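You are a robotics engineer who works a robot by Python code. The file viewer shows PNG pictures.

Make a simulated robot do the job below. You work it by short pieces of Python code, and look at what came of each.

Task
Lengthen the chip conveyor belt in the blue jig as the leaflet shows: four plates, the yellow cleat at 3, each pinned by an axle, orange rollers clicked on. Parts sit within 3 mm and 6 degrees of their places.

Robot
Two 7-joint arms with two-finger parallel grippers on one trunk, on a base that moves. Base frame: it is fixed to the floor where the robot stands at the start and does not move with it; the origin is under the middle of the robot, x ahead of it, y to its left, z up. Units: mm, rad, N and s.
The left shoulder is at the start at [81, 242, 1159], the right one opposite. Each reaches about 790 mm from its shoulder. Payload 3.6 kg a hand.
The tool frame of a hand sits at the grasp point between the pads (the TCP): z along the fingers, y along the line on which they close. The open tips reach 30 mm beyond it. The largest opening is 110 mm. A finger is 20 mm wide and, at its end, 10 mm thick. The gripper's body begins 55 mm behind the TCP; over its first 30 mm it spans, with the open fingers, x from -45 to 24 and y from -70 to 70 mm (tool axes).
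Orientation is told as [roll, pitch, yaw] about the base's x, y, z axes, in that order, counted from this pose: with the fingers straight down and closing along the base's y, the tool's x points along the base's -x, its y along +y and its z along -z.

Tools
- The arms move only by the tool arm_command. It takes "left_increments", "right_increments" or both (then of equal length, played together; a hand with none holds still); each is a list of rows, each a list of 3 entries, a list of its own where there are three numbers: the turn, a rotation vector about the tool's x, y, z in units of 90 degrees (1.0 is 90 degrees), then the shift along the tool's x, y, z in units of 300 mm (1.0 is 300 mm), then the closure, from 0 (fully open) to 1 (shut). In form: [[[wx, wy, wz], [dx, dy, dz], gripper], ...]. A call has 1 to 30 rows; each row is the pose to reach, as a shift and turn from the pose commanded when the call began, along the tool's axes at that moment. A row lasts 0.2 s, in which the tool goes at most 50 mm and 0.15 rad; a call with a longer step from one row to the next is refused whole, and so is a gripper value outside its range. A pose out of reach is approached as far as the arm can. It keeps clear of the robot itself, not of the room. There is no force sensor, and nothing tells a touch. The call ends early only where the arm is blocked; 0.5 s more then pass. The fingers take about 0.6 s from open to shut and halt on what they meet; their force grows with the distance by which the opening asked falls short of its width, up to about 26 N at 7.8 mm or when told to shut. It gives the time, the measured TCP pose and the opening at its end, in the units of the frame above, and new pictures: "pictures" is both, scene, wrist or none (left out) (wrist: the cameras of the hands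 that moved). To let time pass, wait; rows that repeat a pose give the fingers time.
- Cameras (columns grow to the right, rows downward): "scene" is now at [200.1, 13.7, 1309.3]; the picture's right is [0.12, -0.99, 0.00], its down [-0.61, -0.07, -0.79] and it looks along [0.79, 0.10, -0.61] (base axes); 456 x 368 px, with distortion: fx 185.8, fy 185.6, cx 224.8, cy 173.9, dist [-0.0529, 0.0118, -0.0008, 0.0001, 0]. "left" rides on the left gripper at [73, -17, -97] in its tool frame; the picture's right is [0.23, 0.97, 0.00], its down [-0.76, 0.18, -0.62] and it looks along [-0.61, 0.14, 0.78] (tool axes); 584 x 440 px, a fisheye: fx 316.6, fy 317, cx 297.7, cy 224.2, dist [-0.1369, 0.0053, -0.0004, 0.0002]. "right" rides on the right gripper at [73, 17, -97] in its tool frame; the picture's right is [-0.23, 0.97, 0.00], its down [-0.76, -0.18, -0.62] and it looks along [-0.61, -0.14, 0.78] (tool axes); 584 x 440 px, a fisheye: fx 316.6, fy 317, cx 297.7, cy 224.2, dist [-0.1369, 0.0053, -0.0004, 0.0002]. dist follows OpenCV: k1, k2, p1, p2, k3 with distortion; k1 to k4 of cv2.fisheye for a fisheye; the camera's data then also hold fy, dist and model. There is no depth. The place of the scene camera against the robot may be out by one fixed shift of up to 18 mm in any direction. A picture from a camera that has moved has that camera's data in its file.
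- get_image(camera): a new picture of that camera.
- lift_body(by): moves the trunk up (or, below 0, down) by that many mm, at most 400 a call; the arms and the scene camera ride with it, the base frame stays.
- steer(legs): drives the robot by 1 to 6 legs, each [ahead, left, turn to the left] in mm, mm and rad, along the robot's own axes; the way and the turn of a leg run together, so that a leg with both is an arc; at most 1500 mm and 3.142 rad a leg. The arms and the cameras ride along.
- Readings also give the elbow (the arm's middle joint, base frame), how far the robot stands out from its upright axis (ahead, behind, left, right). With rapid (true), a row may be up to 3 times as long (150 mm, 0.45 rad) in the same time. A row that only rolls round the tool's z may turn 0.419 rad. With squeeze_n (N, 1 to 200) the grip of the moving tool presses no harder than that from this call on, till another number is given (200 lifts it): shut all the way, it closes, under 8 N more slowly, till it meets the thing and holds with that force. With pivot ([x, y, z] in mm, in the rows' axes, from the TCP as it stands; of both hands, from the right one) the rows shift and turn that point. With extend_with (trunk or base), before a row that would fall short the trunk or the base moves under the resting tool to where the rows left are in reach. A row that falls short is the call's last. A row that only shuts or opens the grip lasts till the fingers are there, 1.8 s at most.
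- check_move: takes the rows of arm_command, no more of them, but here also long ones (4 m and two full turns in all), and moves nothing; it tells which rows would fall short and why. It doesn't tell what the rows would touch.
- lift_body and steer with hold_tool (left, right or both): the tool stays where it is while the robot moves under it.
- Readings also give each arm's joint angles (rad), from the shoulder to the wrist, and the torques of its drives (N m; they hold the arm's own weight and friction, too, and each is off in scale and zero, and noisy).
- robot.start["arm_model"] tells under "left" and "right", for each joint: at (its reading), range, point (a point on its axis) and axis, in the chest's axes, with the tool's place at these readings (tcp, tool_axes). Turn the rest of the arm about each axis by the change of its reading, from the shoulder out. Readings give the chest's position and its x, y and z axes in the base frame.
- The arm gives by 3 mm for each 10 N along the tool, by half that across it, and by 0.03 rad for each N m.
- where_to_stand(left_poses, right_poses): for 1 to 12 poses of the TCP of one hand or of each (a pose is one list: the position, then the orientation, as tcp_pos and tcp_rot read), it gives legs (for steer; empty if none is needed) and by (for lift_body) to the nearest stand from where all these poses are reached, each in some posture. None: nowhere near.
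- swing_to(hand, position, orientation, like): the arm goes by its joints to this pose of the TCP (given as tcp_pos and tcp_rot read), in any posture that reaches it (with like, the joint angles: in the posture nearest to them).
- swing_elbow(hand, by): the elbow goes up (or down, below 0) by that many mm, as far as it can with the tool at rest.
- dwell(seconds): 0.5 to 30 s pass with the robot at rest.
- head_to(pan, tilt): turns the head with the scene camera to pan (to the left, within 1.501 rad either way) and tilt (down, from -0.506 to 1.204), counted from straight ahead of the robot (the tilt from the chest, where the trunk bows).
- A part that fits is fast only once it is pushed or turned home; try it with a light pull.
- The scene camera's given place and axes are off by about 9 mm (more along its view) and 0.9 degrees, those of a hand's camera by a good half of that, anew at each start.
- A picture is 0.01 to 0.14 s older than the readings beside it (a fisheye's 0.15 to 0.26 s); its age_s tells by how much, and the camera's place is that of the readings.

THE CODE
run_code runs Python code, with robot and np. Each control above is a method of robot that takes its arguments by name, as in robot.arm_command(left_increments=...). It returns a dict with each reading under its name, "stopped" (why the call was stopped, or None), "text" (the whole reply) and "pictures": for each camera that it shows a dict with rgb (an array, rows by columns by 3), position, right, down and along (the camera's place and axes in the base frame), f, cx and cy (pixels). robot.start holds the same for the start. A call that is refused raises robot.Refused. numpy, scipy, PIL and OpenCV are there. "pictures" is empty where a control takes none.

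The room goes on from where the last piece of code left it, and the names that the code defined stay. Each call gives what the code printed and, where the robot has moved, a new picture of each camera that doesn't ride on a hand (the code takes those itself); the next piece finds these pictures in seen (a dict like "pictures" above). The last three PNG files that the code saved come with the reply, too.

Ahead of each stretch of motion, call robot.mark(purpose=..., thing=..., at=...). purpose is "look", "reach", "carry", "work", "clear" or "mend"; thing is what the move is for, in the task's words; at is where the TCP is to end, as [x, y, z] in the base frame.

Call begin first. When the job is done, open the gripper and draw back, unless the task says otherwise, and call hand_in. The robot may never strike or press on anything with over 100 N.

Request:
begin()

```text
The code runs in /workdir/runs/start0.
time_s: 0.0
left_tcp_pos: [477.0, 334.3, 1184.7]
left_tcp_rot: [-0.001, 0.0, 0.001]
left_grip_width: 110.2
left_joint angles: [2.428, 0.949, -1.833, 1.599, 2.861, -2.367, 1.543]
left_joint torques: [12.07, -5.88, 5.91, -2.73, -0.02, 0.04, 0.14]
left_elbow: [242.0, 479.1, 1280.9]
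right_tcp_pos: [407.2, -65.7, 1192.7]
right_tcp_rot: [0.001, 0.001, 0.001]
right_grip_width: 109.7
right_joint angles: [2.379, 0.405, -1.611, 1.735, -1.656, 2.072, -2.489]
right_joint torques: [13.36, 0.26, 6.13, -3.33, 0.08, -0.03, -0.16]
right_elbow: [322.8, -338.2, 1335.1]
trunk travel left (down, up): [-275.0, 488.0]
robot x, y, heading: [1.7, 0.9, -0.002]
stands out: [528.0, 271.0, 550.0, 395.0]
chest position: [62.0, 0.1, 1163.2]
chest axes: [[0.9852, 0.0, -0.1713], [0.0, 1.0, -0.0001], [0.1713, 0.0001, 0.9852]]
head pan, tilt: [0.122, 0.658]
at 0 s; pictures: scene
```

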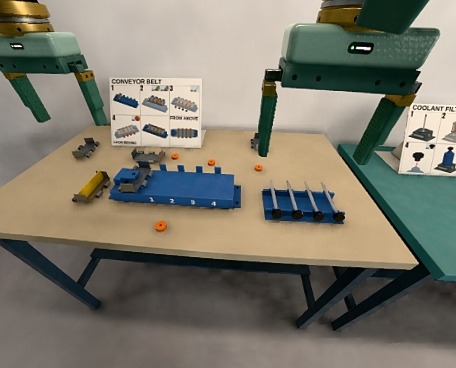

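```python
import os
from PIL import Image
print(os.getcwd())
print(robot.start.keys())
for k,v in robot.start.items():
    if k not in ('pictures','text'): print(k, v)
P={}
for c in ['scene','left','right']:
    r=robot.get_image(camera=c)
    p=r['pictures'][c]; P[c]=p
    print(c,{k:v for k,v in p.items() if k!='rgb'})
    im=Image.fromarray(p['rgb'])
    s=3 if c=='scene' else 2
    im.resize((im.width*s,im.height*s),Image.LANCZOS).save(c+'.png')
```

```text
/workdir/runs/start0
dict_keys(['stopped', 'text', 'time_s', 'left_tcp_pos', 'left_tcp_rot', 'left_grip_width', 'left_joint angles', 'left_joint torques', 'left_elbow', 'right_tcp_pos', 'right_tcp_rot', 'right_grip_width', 'right_joint angles', 'right_joint torques', 'right_elbow', 'trunk travel left (down, up)', 'robot x, y, heading', 'stands out', 'chest position', 'chest axes', 'head pan, tilt', 'pictures', 'arm_model'])
stopped None
time_s 0.0
left_tcp_pos [477.0, 334.3, 1184.7]
left_tcp_rot [-0.001, 0.0, 0.001]
left_grip_width 110.2
left_joint angles [2.428, 0.949, -1.833, 1.599, 2.861, -2.367, 1.543]
left_joint torques [12.07, -5.88, 5.91, -2.73, -0.02, 0.04, 0.14]
left_elbow [242.0, 479.1, 1280.9]
right_tcp_pos [407.2, -65.7, 1192.7]
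right_tcp_rot [0.001, 0.001, 0.001]
right_grip_width 109.7
right_joint angles [2.379, 0.405, -1.611, 1.735, -1.656, 2.072, -2.489]
right_joint torques [13.36, 0.26, 6.13, -3.33, 0.08, -0.03, -0.16]
right_elbow [322.8, -338.2, 1335.1]
trunk travel left (down, up) [-275.0, 488.0]
robot x, y, heading [1.7, 0.9, -0.002]
stands out [528.0, 271.0, 550.0, 395.0]
chest position [62.0, 0.1, 1163.2]
chest axes [[0.9852, 0.0, -0.1713], [0.0, 1.0, -0.0001], [0.1713, 0.0001, 0.9852]]
head pan, tilt [0.122, 0.658]
arm_model {'left': {'at': [2.42705, 0.95033, -1.83242, 1.59907, 2.8599, -2.36632, 1.54322], 'range': [[-1.15192, 2.96706], [-0.40143, 2.56563], [-2.56563, 2.56563], [0.03491, 2.51327], [-2.86234, 2.86234], [-2.86234, 2.86234], [-3.00197, 3.00197]], 'point': [[19.3, 173.5, 0.2], [19.3, 241.6, 0.2], [55.0, 317.7, 41.4], [158.8, 479.0, 149.7], [234.9, 448.4, 200.9], [371.8, 333.9, 281.5], [381.3, 333.9, 227.3]], 'axis': [[0.0, -1.0, -0.0001], [-0.7557, -0.0001, 0.6549], [-0.3808, -0.8135, -0.4395], [0.5923, 0.1505, -0.7916], [-0.699, 0.5846, -0.4119], [-0.9387, -0.0247, 0.3437], [-0.1721, 0.0001, 0.9851]], 'slides': [False, False, False, False, False, False, False], 'tcp': [404.5, 333.9, 94.4], 'tool_axes': [[-0.9851, -0.0009, -0.1721], [-0.0009, 1.0, -0.0003], [0.1721, -0.0001, -0.9851]]}, 'right': {'at': [2.37923, 0.40457, -1.61007, 1.73573, -1.65702, 2.07118, -2.48814], 'range': [[-1.15192, 2.96706], [-0.40143, 2.56563], [-2.56563, 2.56563], [0.03491, 2.51327], [-2.86234, 2.86234], [-2.86234, 2.86234], [-3.00197, 3.00197]], 'point': [[19.3, -173.8, 0.2], [19.3, -241.8, 0.2], [78.7, -278.7, 62.4], [226.1, -337.9, 215.2], [263.4, -255.3, 248.9], [300.9, -65.2, 277.3], [310.3, -65.2, 223.1]], 'axis': [[0.0, -1.0, -0.0001], [0.7236, 0.0001, -0.6903], [0.6346, -0.3936, 0.6651], [-0.7123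, 0.036, 0.7009], [0.1916, 0.9707, 0.1449], [-0.4336, 0.6878, -0.5823], [0.1706, 0.0006, -0.9854]], 'slides': [False, False, False, False, False, False, False], 'tcp': [333.3, -65.1, 90.1], 'tool_axes': [[-0.9854, -0.0001, -0.1706], [-0.0002, 1.0, 0.0005], [0.1706, 0.0006, -0.9854]]}}
scene {'position': array([ 200.1,   13.7, 1309.3]), 'right': array([ 1.218e-01, -9.926e-01,  1.000e-04]), 'down': array([-0.6073, -0.0745, -0.791 ]), 'along': array([ 0.7851,  0.0963, -0.6118]), 'f': 185.8, 'cx': 224.8, 'cy': 173.9, 'fy': 185.6, 'dist': array([-0.0529,  0.0118, -0.0008,  0.0001,  0.    ]), 'model': 'radial', 'age_s': 0.036}
left {'position': array([ 405.3,  316.5, 1281.9]), 'right': array([-2.287e-01,  9.735e-01, -3.000e-04]), 'down': array([0.7621, 0.1792, 0.6221]), 'along': array([ 0.6058,  0.1421, -0.7829]), 'f': 316.6, 'cx': 297.7, 'cy': 224.2, 'fy': 317.0, 'dist': array([-0.1369,  0.0053, -0.0004,  0.0002]), 'model': 'fisheye', 'age_s': 0.198}
right {'position': array([ 334.9,  -48.1, 1290.5]), 'right': array([2.264e-01, 9.741e-01, 5.000e-04]), 'down': array([ 0.7631, -0.1777,  0.6212]), 'along': array([ 0.6053, -0.1403, -0.7836]), 'f': 316.6, 'cx': 297.7, 'cy': 224.2, 'fy': 317.0, 'dist': array([-0.1369,  0.0053, -0.0004,  0.0002]), 'model': 'fisheye', 'age_s': 0.199}
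at 0 s; pictures: scene.png, left.png, right.png
```

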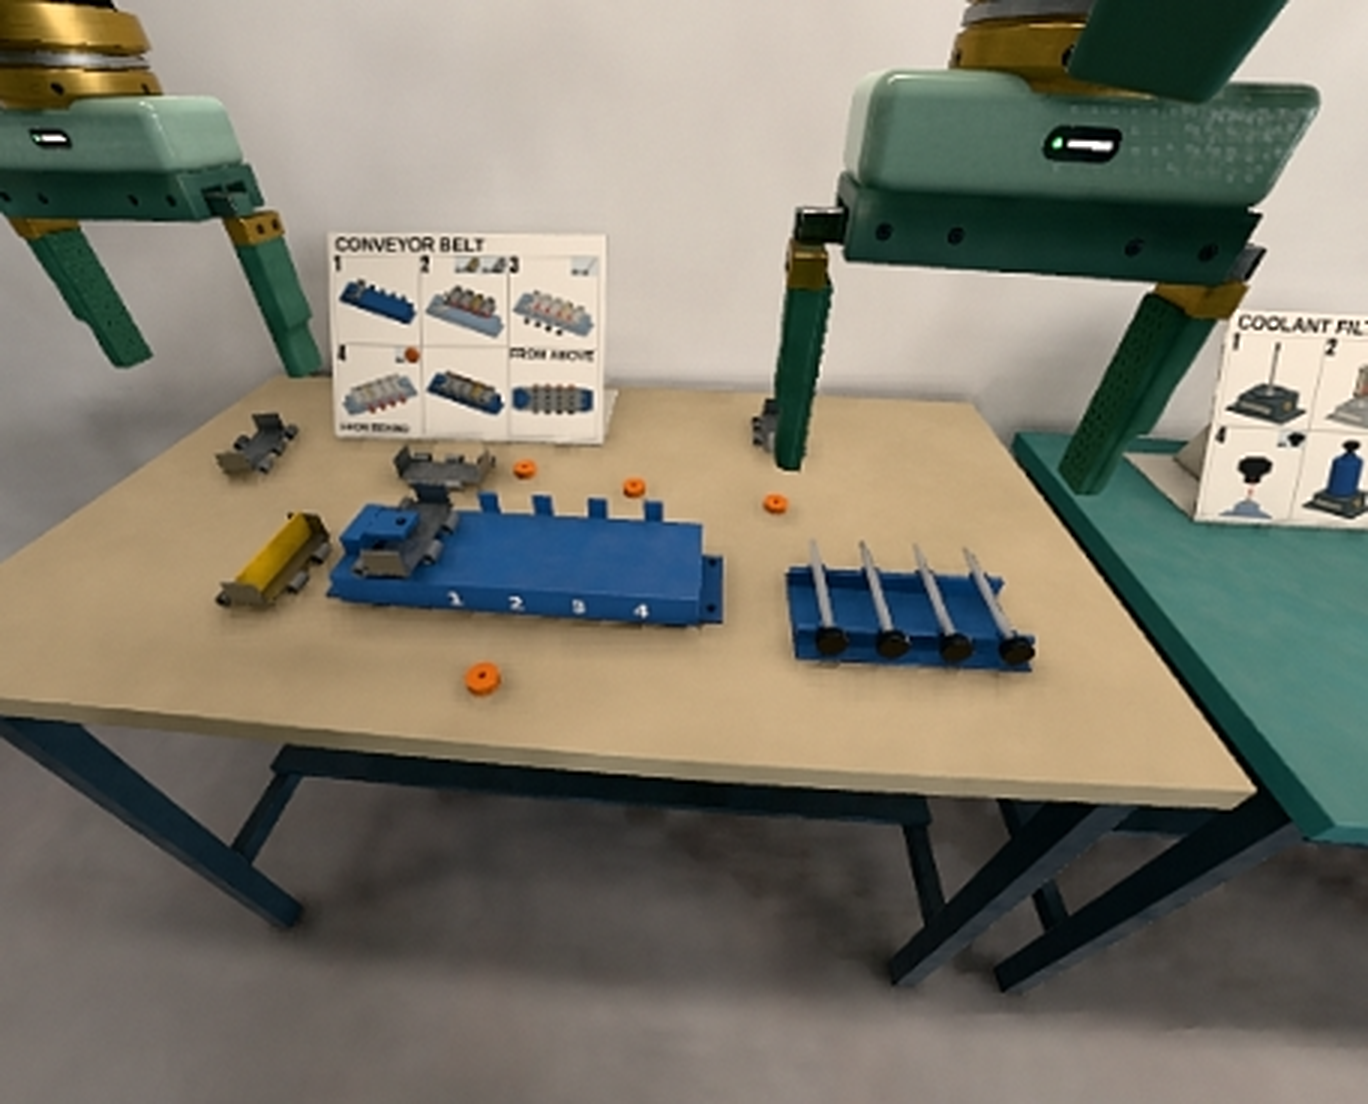

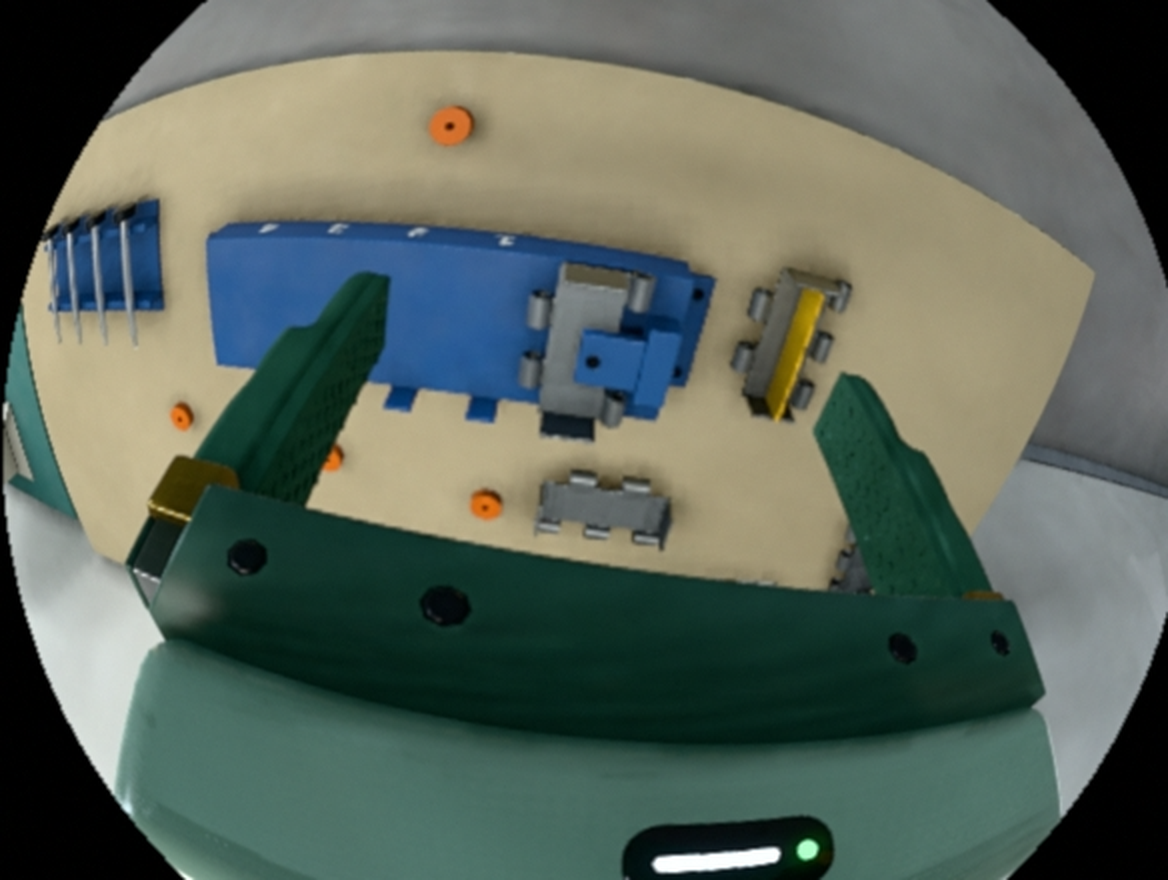

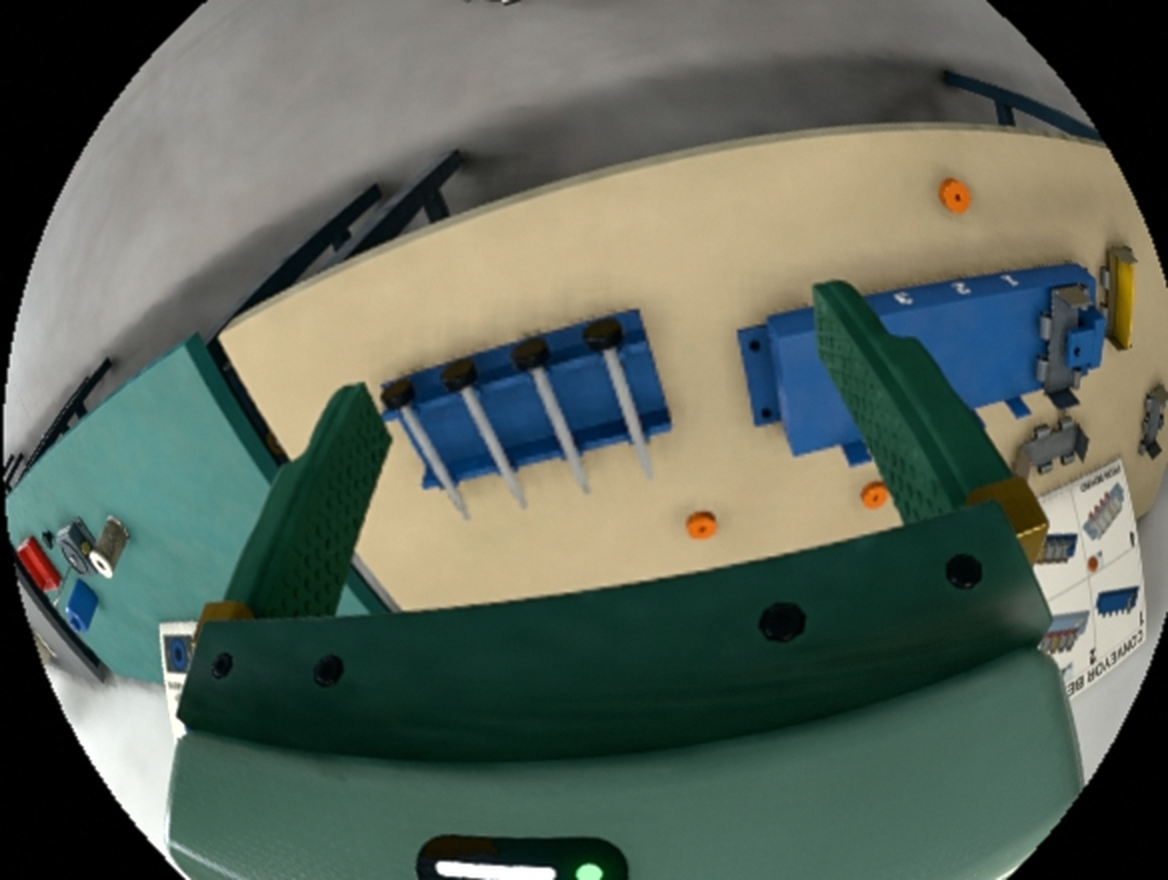

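```python
import cv2, pickle
from scipy.spatial.transform import Rotation as Rot
np.set_printoptions(precision=2,suppress=True,linewidth=160)
def grab(c,n=6):
    ims=[]
    for i in range(n):
        p=robot.get_image(camera=c)['pictures'][c]; ims.append(p['rgb'].astype(float))
    p=dict(p); p['rgb']=np.clip(np.mean(ims,0),0,255).astype(np.uint8); p['sd']=float(np.std(ims,0).mean())
    return p
def camR(p): return np.array([p['right'],p['down'],p['along']],float)
def proj(p,X):
    X=np.atleast_2d(np.array(X,float)); c=(X-p['position'])@camR(p).T
    d=p['dist']
    if p['model']=='fisheye':
        r=np.hypot(c[:,0],c[:,1]); th=np.arctan2(r,c[:,2])
        td=th*(1+d[0]*th**2+d[1]*th**4+d[2]*th**6+d[3]*th**8)
        s=td/np.maximum(r,1e-9); x=c[:,0]*s; y=c[:,1]*s
    else:
        a=c[:,0]/c[:,2]; b=c[:,1]/c[:,2]; r2=a*a+b*b
        k=1+d[0]*r2+d[1]*r2**2+d[4]*r2**3
        x=a*k+2*d[2]*a*b+d[3]*(r2+2*a*a); y=b*k+d[2]*(r2+2*b*b)+2*d[3]*a*b
    return np.stack([p['f']*x+p['cx'],p['fy']*y+p['cy']],1)
def ray(p,uv):
    uv=np.atleast_2d(np.array(uv,float)); x=(uv[:,0]-p['cx'])/p['f']; y=(uv[:,1]-p['cy'])/p['fy']; d=p['dist']
    if p['model']=='fisheye':
        td=np.hypot(x,y); th=td.copy()
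        for i in range(30):
            f=th*(1+d[0]*th**2+d[1]*th**4+d[2]*th**6+d[3]*th**8)-td
            df=1+3*d[0]*th**2+5*d[1]*th**4+7*d[2]*th**6+9*d[3]*th**8
            th=th-f/df
        s=np.sin(th)/np.maximum(td,1e-9); c=np.stack([x*s,y*s,np.cos(th)],1)
    else:
        K=np.array([[p['f'],0,p['cx']],[0,p['fy'],p['cy']],[0,0,1]])
        u=cv2.undistortPointsIter(uv.reshape(-1,1,2),K,np.array(d),None,None,(3,100,1e-9)).reshape(-1,2)
        c=np.c_[u,np.ones(len(u))]; c/=np.linalg.norm(c,axis=1)[:,None]
    return c@camR(p)
def onz(p,uv,z):
    r=ray(p,uv); t=(z-p['position'][2])/r[:,2]; return p['position']+r*t[:,None]
def tri(obs):
    A=np.zeros((3,3));b=np.zeros(3)
    for p,uv in obs:
        r=ray(p,uv)[0]; M=np.eye(3)-np.outer(r,r); A+=M; b+=M@p['position']
    X=np.linalg.solve(A,b)
    return X,[ (proj(p,X)[0]-np.array(uv)).round(1) for p,uv in obs]
def crop(p,x0,y0,x1,y1,s,name,grid=True,gain=1.0,pts=None,lines=None):
    from PIL import ImageDraw
    a=np.clip(255*(p['rgb']/255.)**(1/gain),0,255).astype(np.uint8)
    im=Image.fromarray(a).crop((x0,y0,x1,y1)).resize(((x1-x0)*s,(y1-y0)*s),Image.BICUBIC)
    d=ImageDraw.Draw(im)
    T=lambda u,v:((u-x0+.5)*s,(v-y0+.5)*s)
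    if grid:
        st=10 if s>=5 else 20
        for x in range((x0//st+1)*st,x1,st):
            X=(x-x0+.5)*s; d.line([X,0,X,8],fill='red'); d.text((X-8,9),str(x),fill='red')
            for y in range((y0//st+1)*st,y1,st):
                Y=(y-y0+.5)*s; d.point([(X,Y),(X+1,Y),(X-1,Y),(X,Y+1),(X,Y-1)],fill='magenta')
        for y in range((y0//st+1)*st,y1,st):
            Y=(y-y0+.5)*s; d.line([0,Y,8,Y],fill='red'); d.text((10,Y-5),str(y),fill='red')
    if pts is not None:
        for u,v in pts:
            X,Y=T(u,v); d.ellipse([X-2,Y-2,X+2,Y+2],outline='lime')
    if lines is not None:
        for L in lines:
            d.line([T(u,v) for u,v in L],fill='lime')
    im.save(name)
P0={c:grab(c,8) for c in ['scene','left','right']}
print({c:P0[c]['sd'] for c in P0})
crop(P0['scene'],105,72,210,152,12,'a.png',grid=False)
crop(P0['scene'],60,125,260,245,7,'b.png')
crop(P0['left'],230,110,440,290,6,'c.png',gain=1.3)
```

```text
{'scene': 0.7013974550891161, 'left': 3.5053575654678184, 'right': 3.961562290239292}
at 0 s; pictures: a.png, b.png, c.png
```

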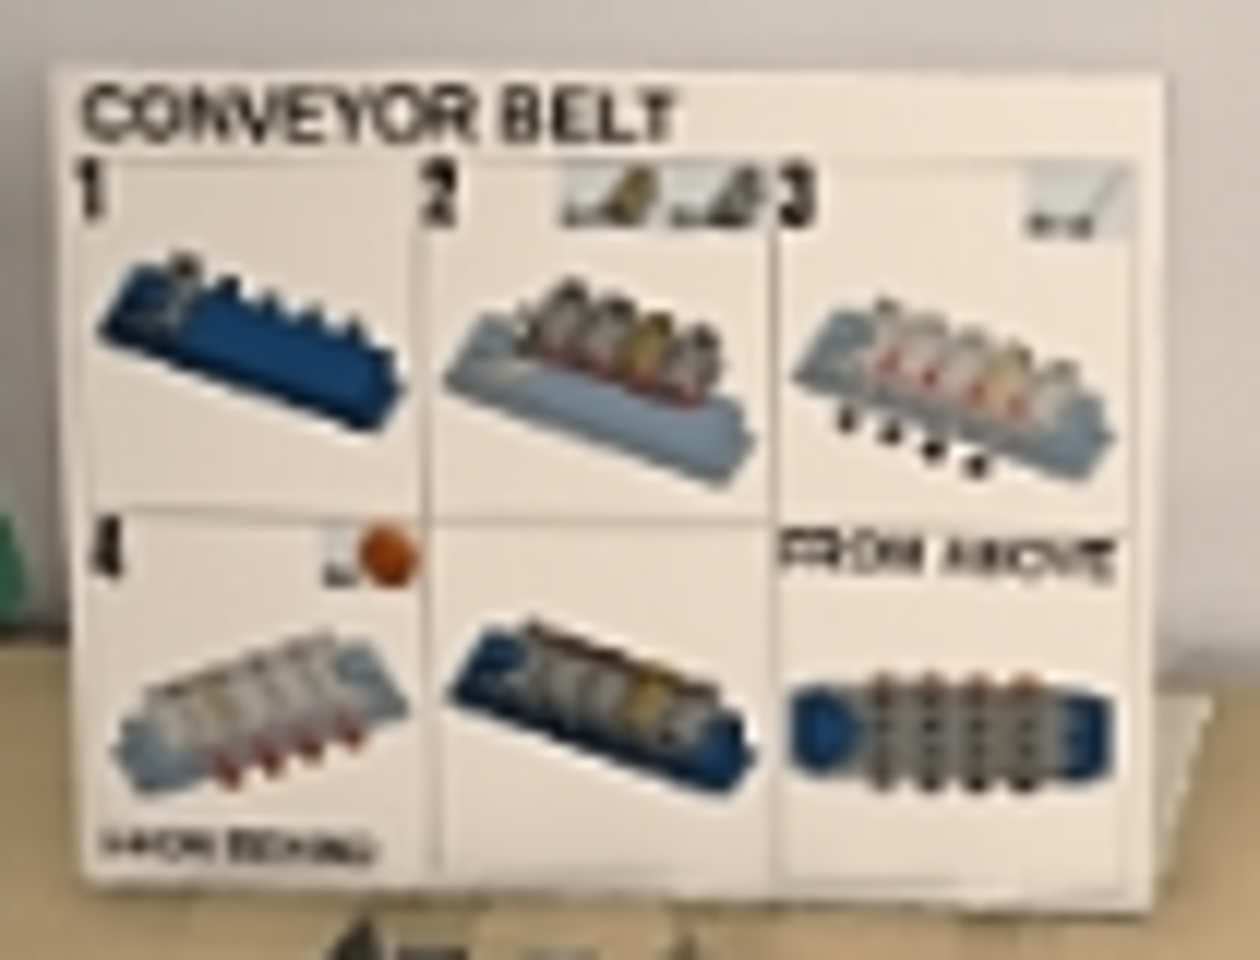

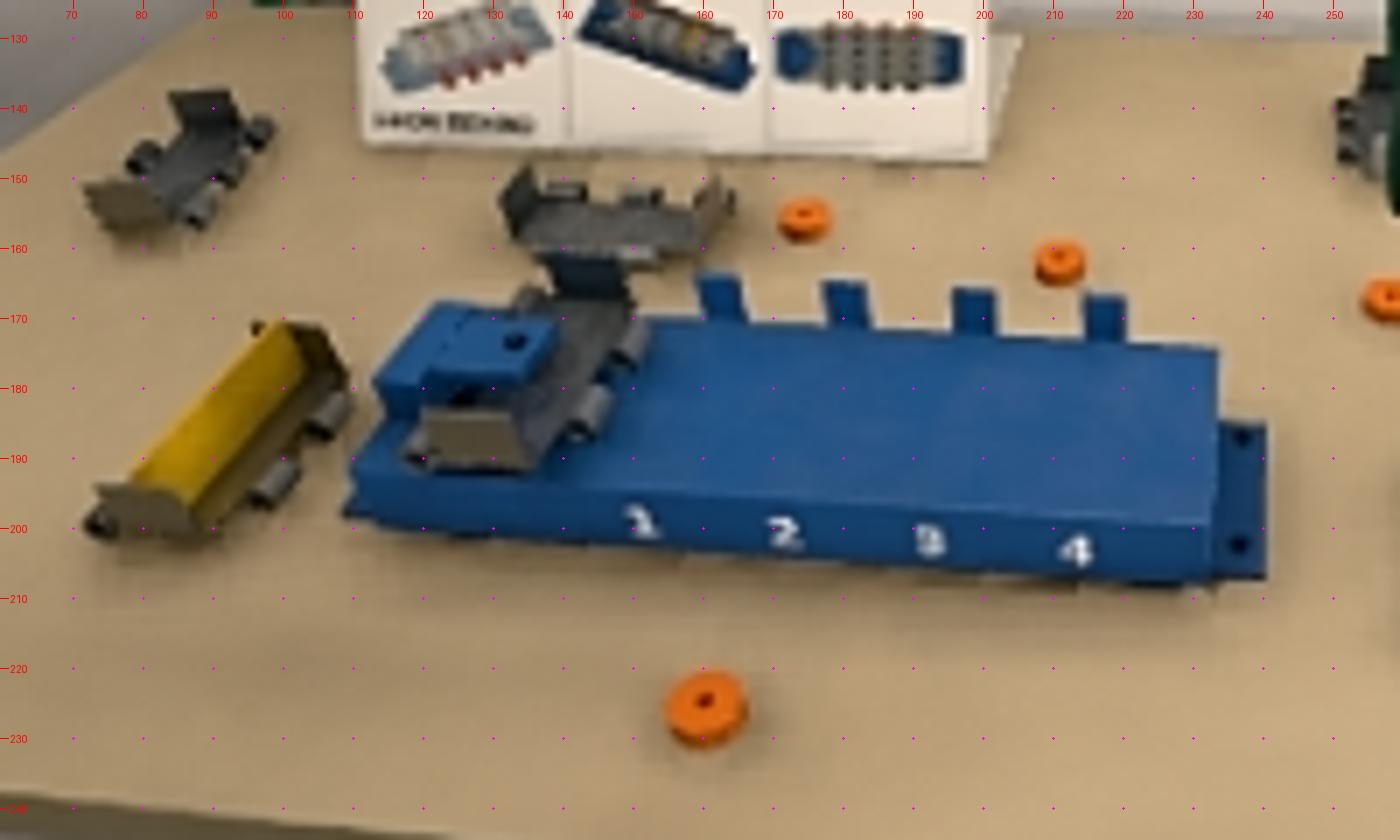

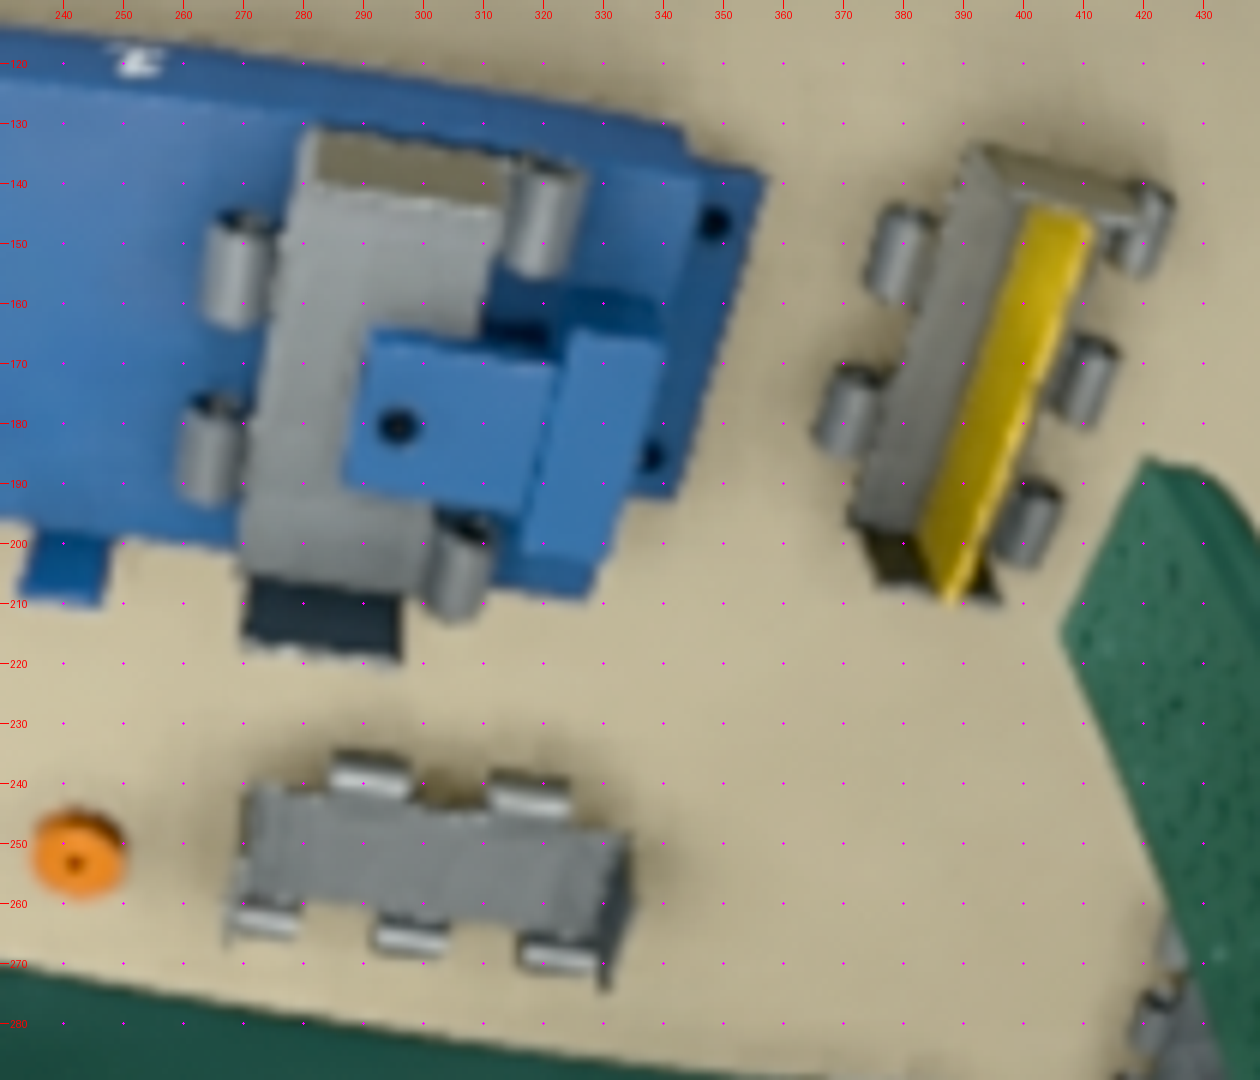

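```python
crop(P0['right'],180,130,420,290,5,'a.png',gain=1.3)
crop(P0['right'],420,80,584,360,4,'b.png',gain=1.3)
crop(P0['left'],10,40,260,270,5,'c.png',gain=1.3)
S,L,Rr=P0['scene'],P0['left'],P0['right']
print(tri([(S,(160.3,224.5)),(L,(224.5,62.8)),(Rr,(478.5,98.5))]))
print(tri([(S,(174.3,155.2)),(L,(242,253.3))]))
print(tri([(S,(133.1,173.3)),(L,(295.8,180.5)),(Rr,(538,175.5))]))
```

```text
(array([483.5 , 228.3 , 873.68]), [array([0.2, 5.7]), array([-4.8,  3. ]), array([6.1, 5.3])])
(array([800.82, 301.41, 901.23]), [array([-2.,  3.]), array([-4.9,  6.7])])
(array([609.49, 354.66, 940.6 ]), [array([0.4, 6.1]), array([-5.6,  4.1]), array([5.2, 5.8])])
at 0 s; pictures: a.png, b.png, c.png
```

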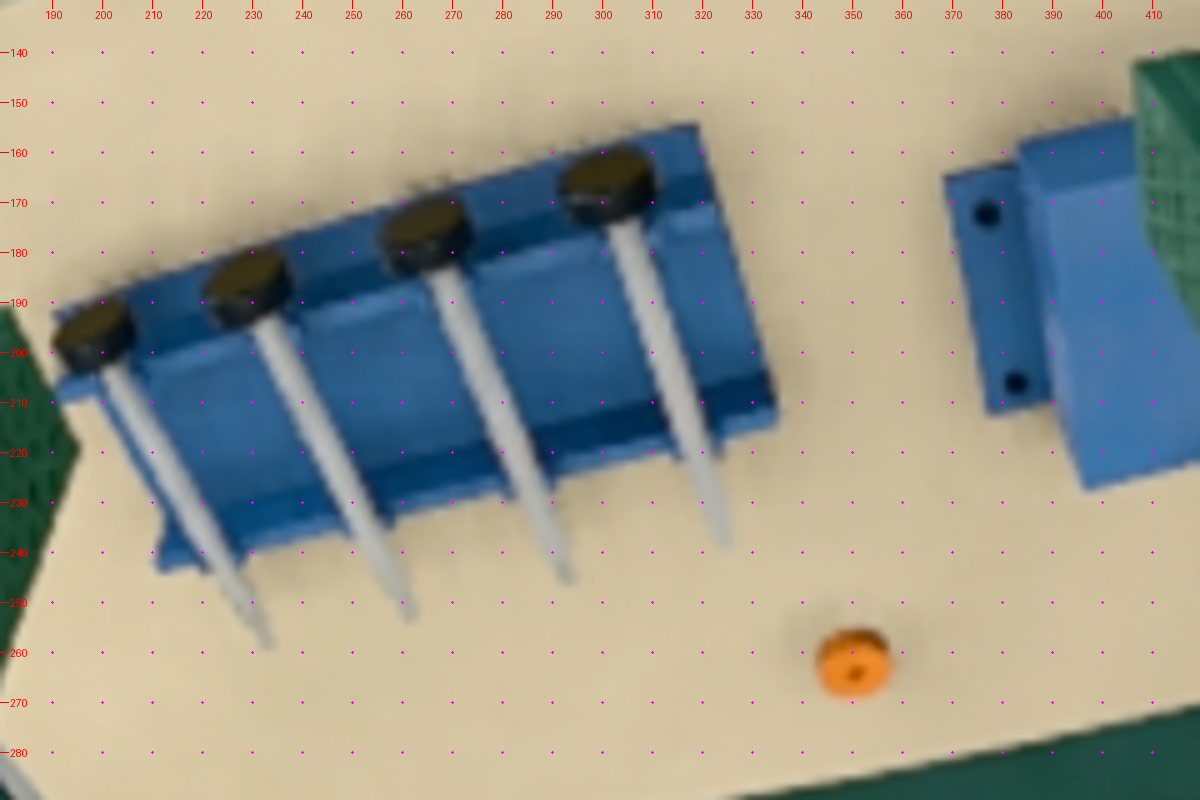

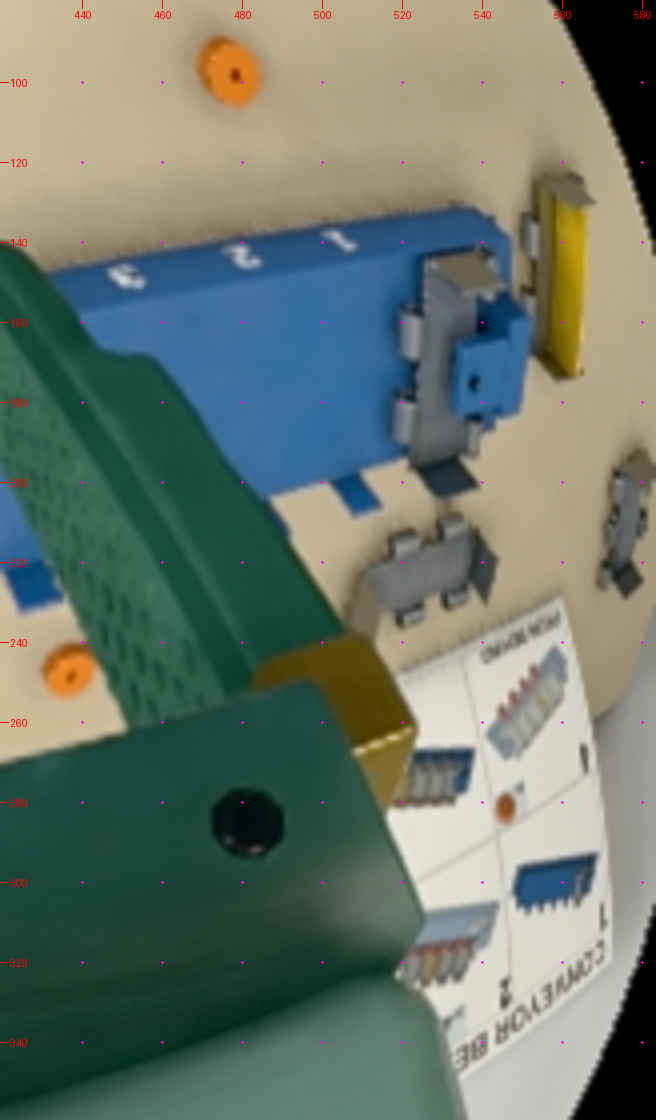

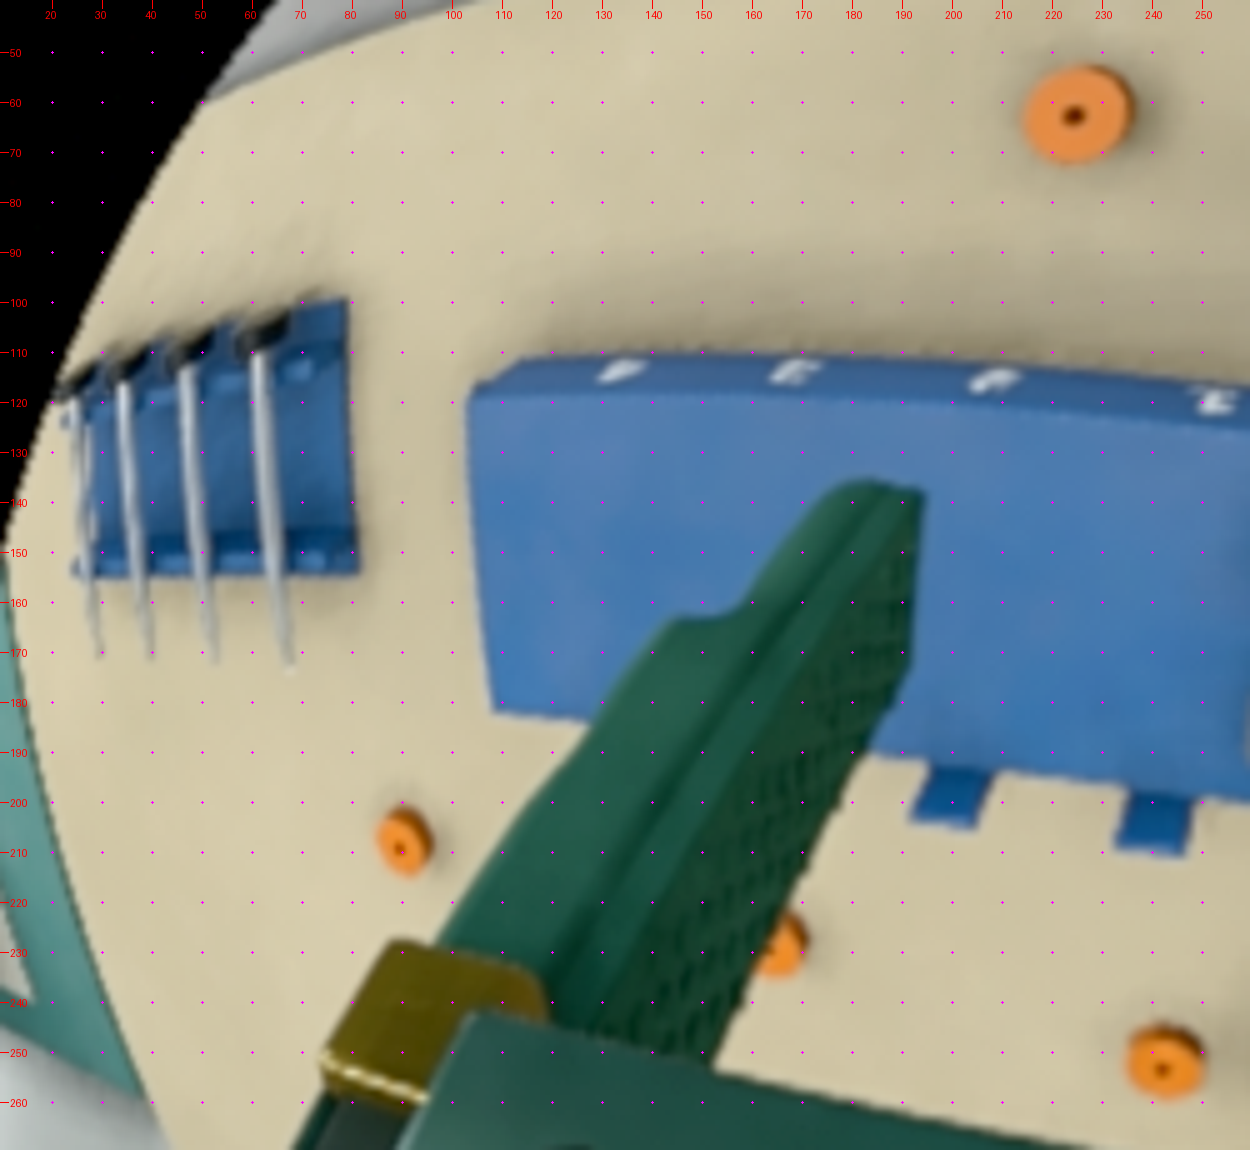

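```python
crop(P0['scene'],190,120,360,240,8,'a.png',gain=1.2)
crop(P0['left'],60,110,560,380,3,'b.png',gain=1.8)
crop(P0['right'],60,110,560,380,3,'c.png',gain=1.8)
```

```text
at 0 s; pictures: a.png, b.png, c.png
```

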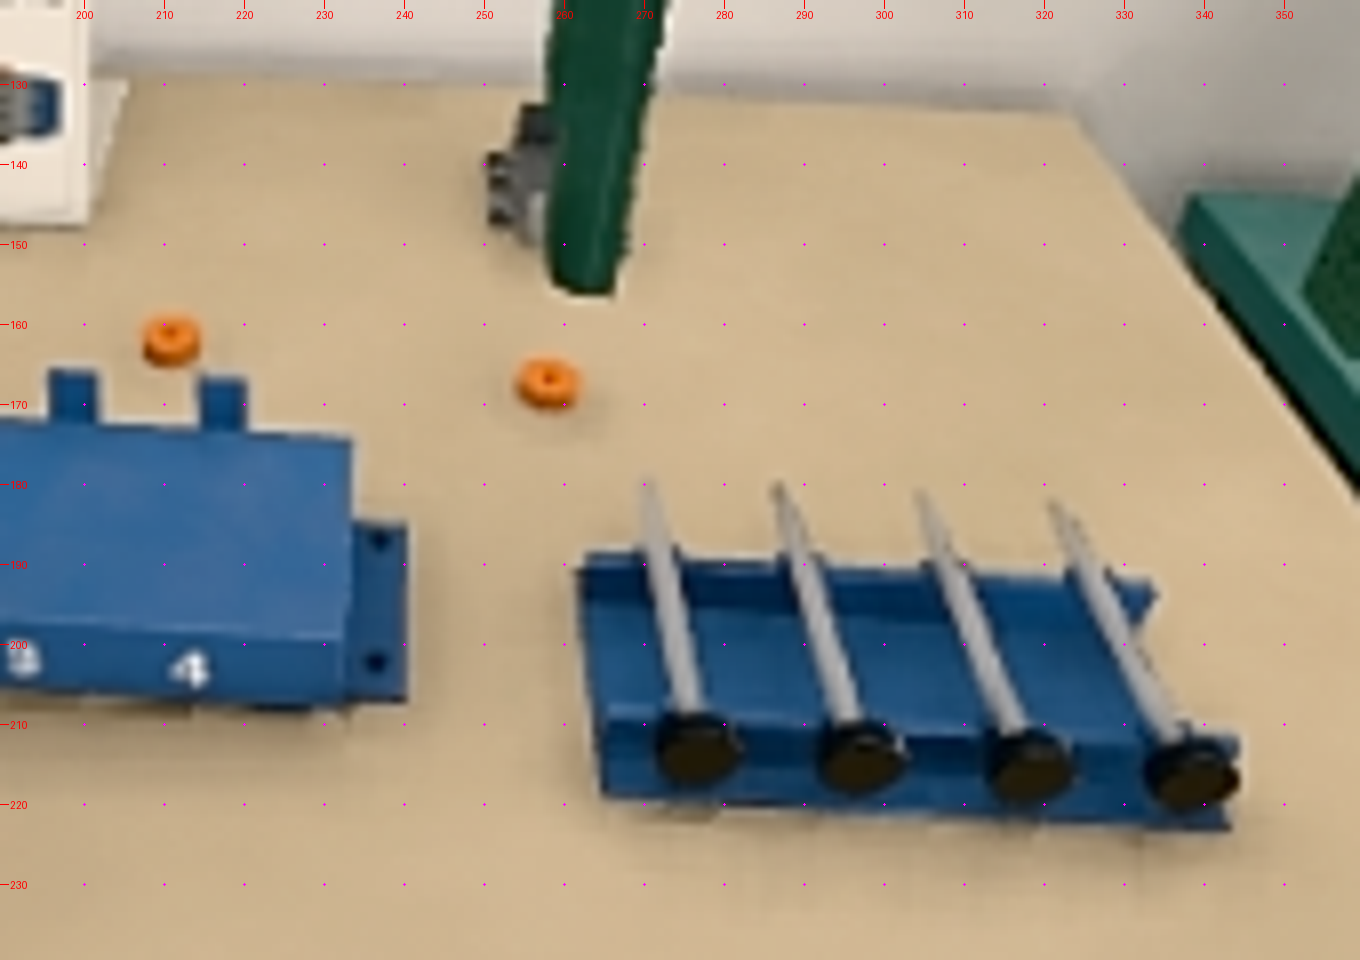

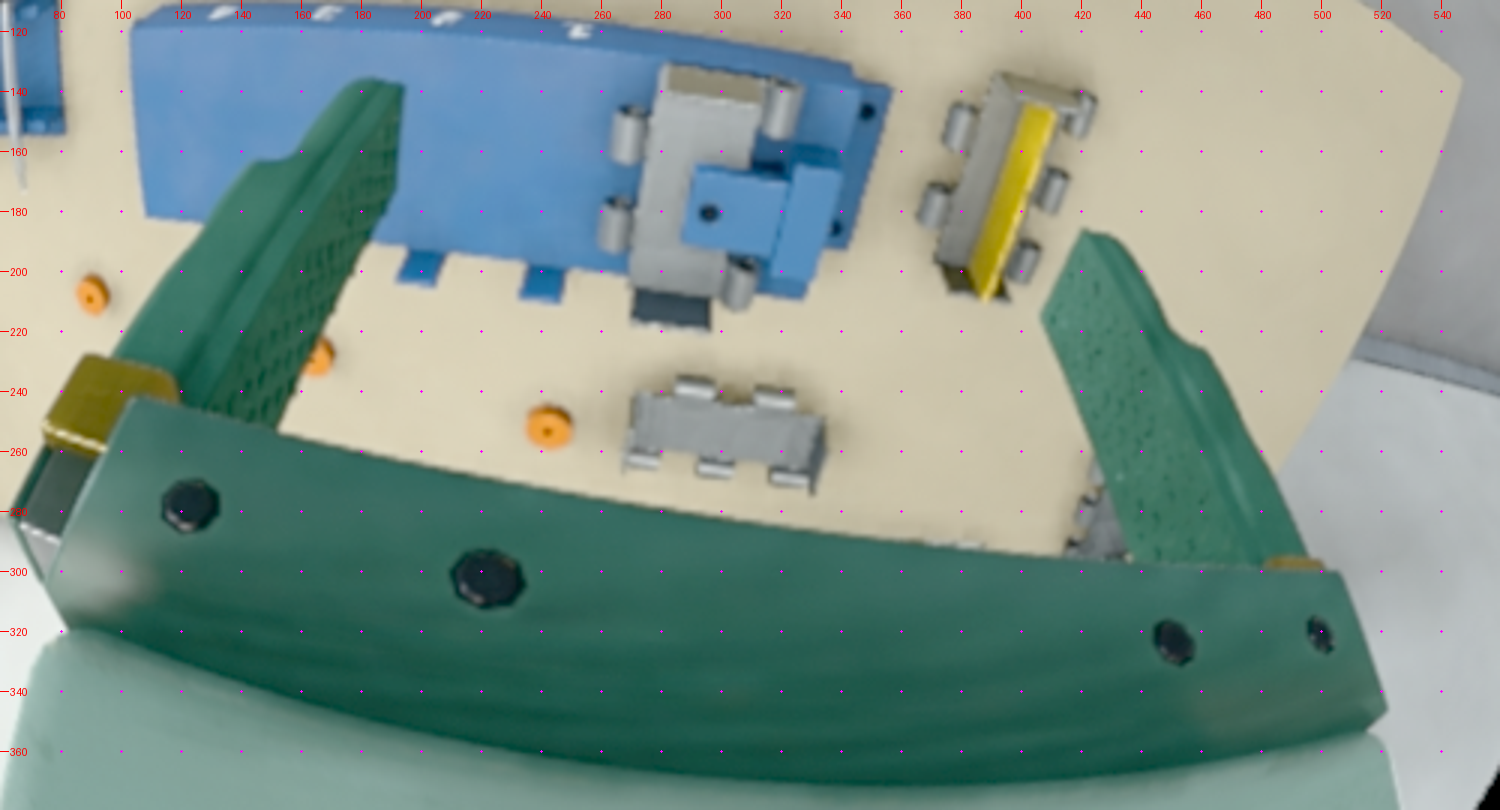

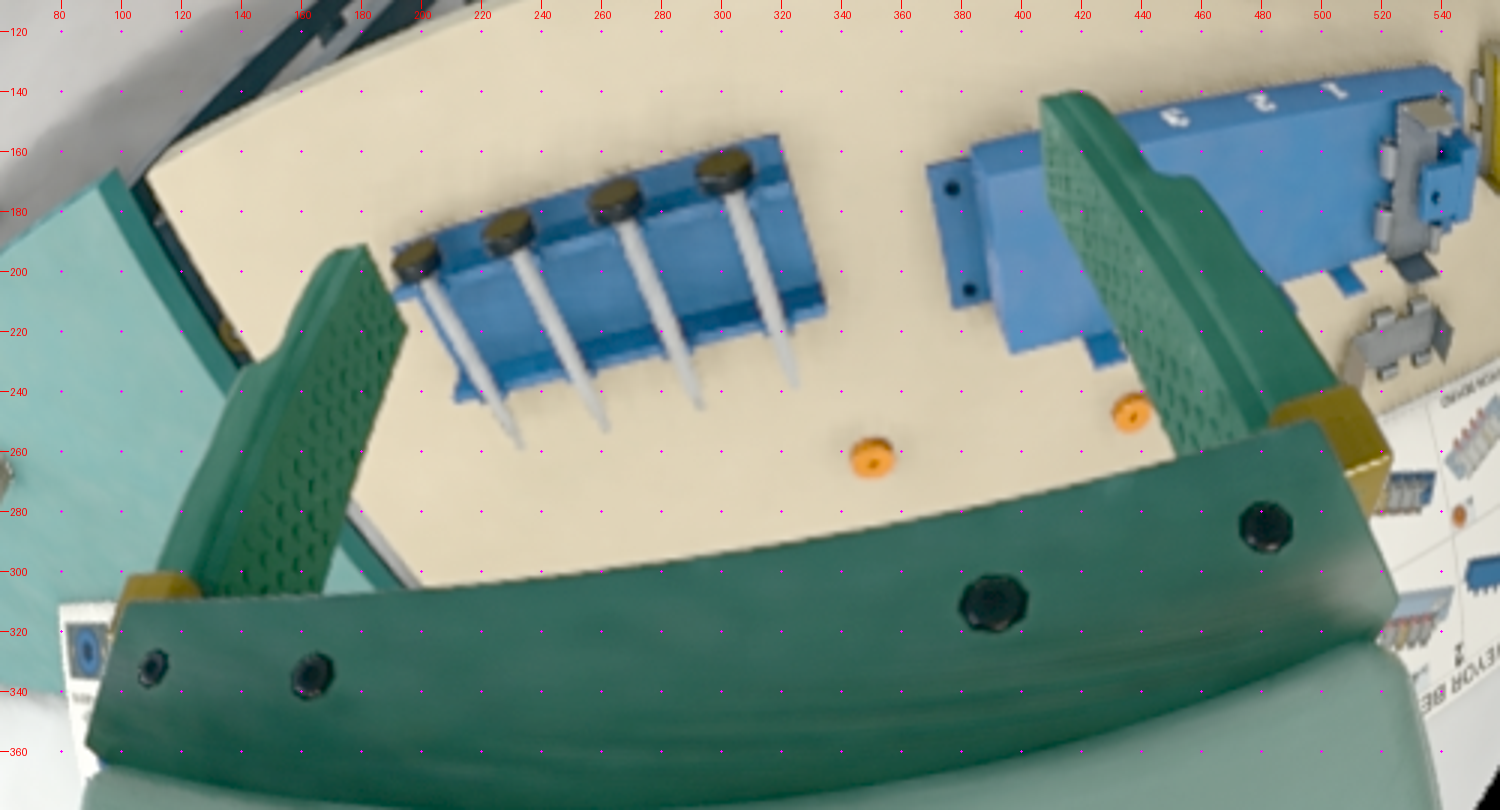

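```python
R0=np.diag([-1.,1,-1])
def rpy2R(r): return Rot.from_euler('xyz',r).as_matrix()@R0
def R2rpy(R): return Rot.from_matrix(R@R0.T).as_euler('xyz')
ST=dict(robot.start)
def tcp(h,st=None):
    st=st or ST
    return np.array(st[h+'_tcp_pos'],float),rpy2R(st[h+'_tcp_rot'])
r=robot.get_image(camera='left'); print(r.keys()); print(r['text'])
for h in ['left','right']:
    t,R=tcp(h); p=P0[h]
    print(h,(p['position']-t)@R, camR(p)@R)
    w=ST[h+'_grip_width']/2
    X=np.array([[10,-w,30],[-10,-w,30],[10,w,30],[-10,w,30]])
    print(proj(p,t+X@R.T))
def multi(items,name,cols=2):
    ims=[]
    for it in items:
        crop(*it[:6],'tmp.png',**(it[6] if len(it)>6 else {})); ims.append(Image.open('tmp.png').copy())
    os.remove('tmp.png')
    w=max(i.width for i in ims);h=max(i.height for i in ims)
    o=Image.new('RGB',(w*cols,h*((len(ims)+cols-1)//cols)))
    for k,i in enumerate(ims): o.paste(i,((k%cols)*w,(k//cols)*h))
    o.save(name)
g=dict(gain=1.6)
multi([(L,160,125,220,185,10,g),(L,395,175,455,235,10,g),(Rr,150,180,210,240,10,g),(Rr,390,130,450,190,10,g)],'a.png')
multi([(S,0,60,130,140,6,g),(S,250,40,430,175,4,g)],'b.png')
```

```text
dict_keys(['stopped', 'text', 'taken', 'pictures'])
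taken
left [ 71.72 -17.83 -97.18] [[ 0.23  0.97 -0.  ]
 [-0.76  0.18 -0.62]
 [-0.61  0.14  0.78]]
[[187.81 139.72]
 [185.36 176.18]
 [411.39 185.91]
 [396.67 216.84]]
right [ 72.38  17.77 -97.71] [[-0.23  0.97  0.  ]
 [-0.76 -0.18 -0.62]
 [-0.61 -0.14  0.78]]
[[185.12 186.33]
 [199.75 217.14]
 [406.82 140.63]
 [409.26 176.87]]
at 0 s; pictures: a.png, b.png
```

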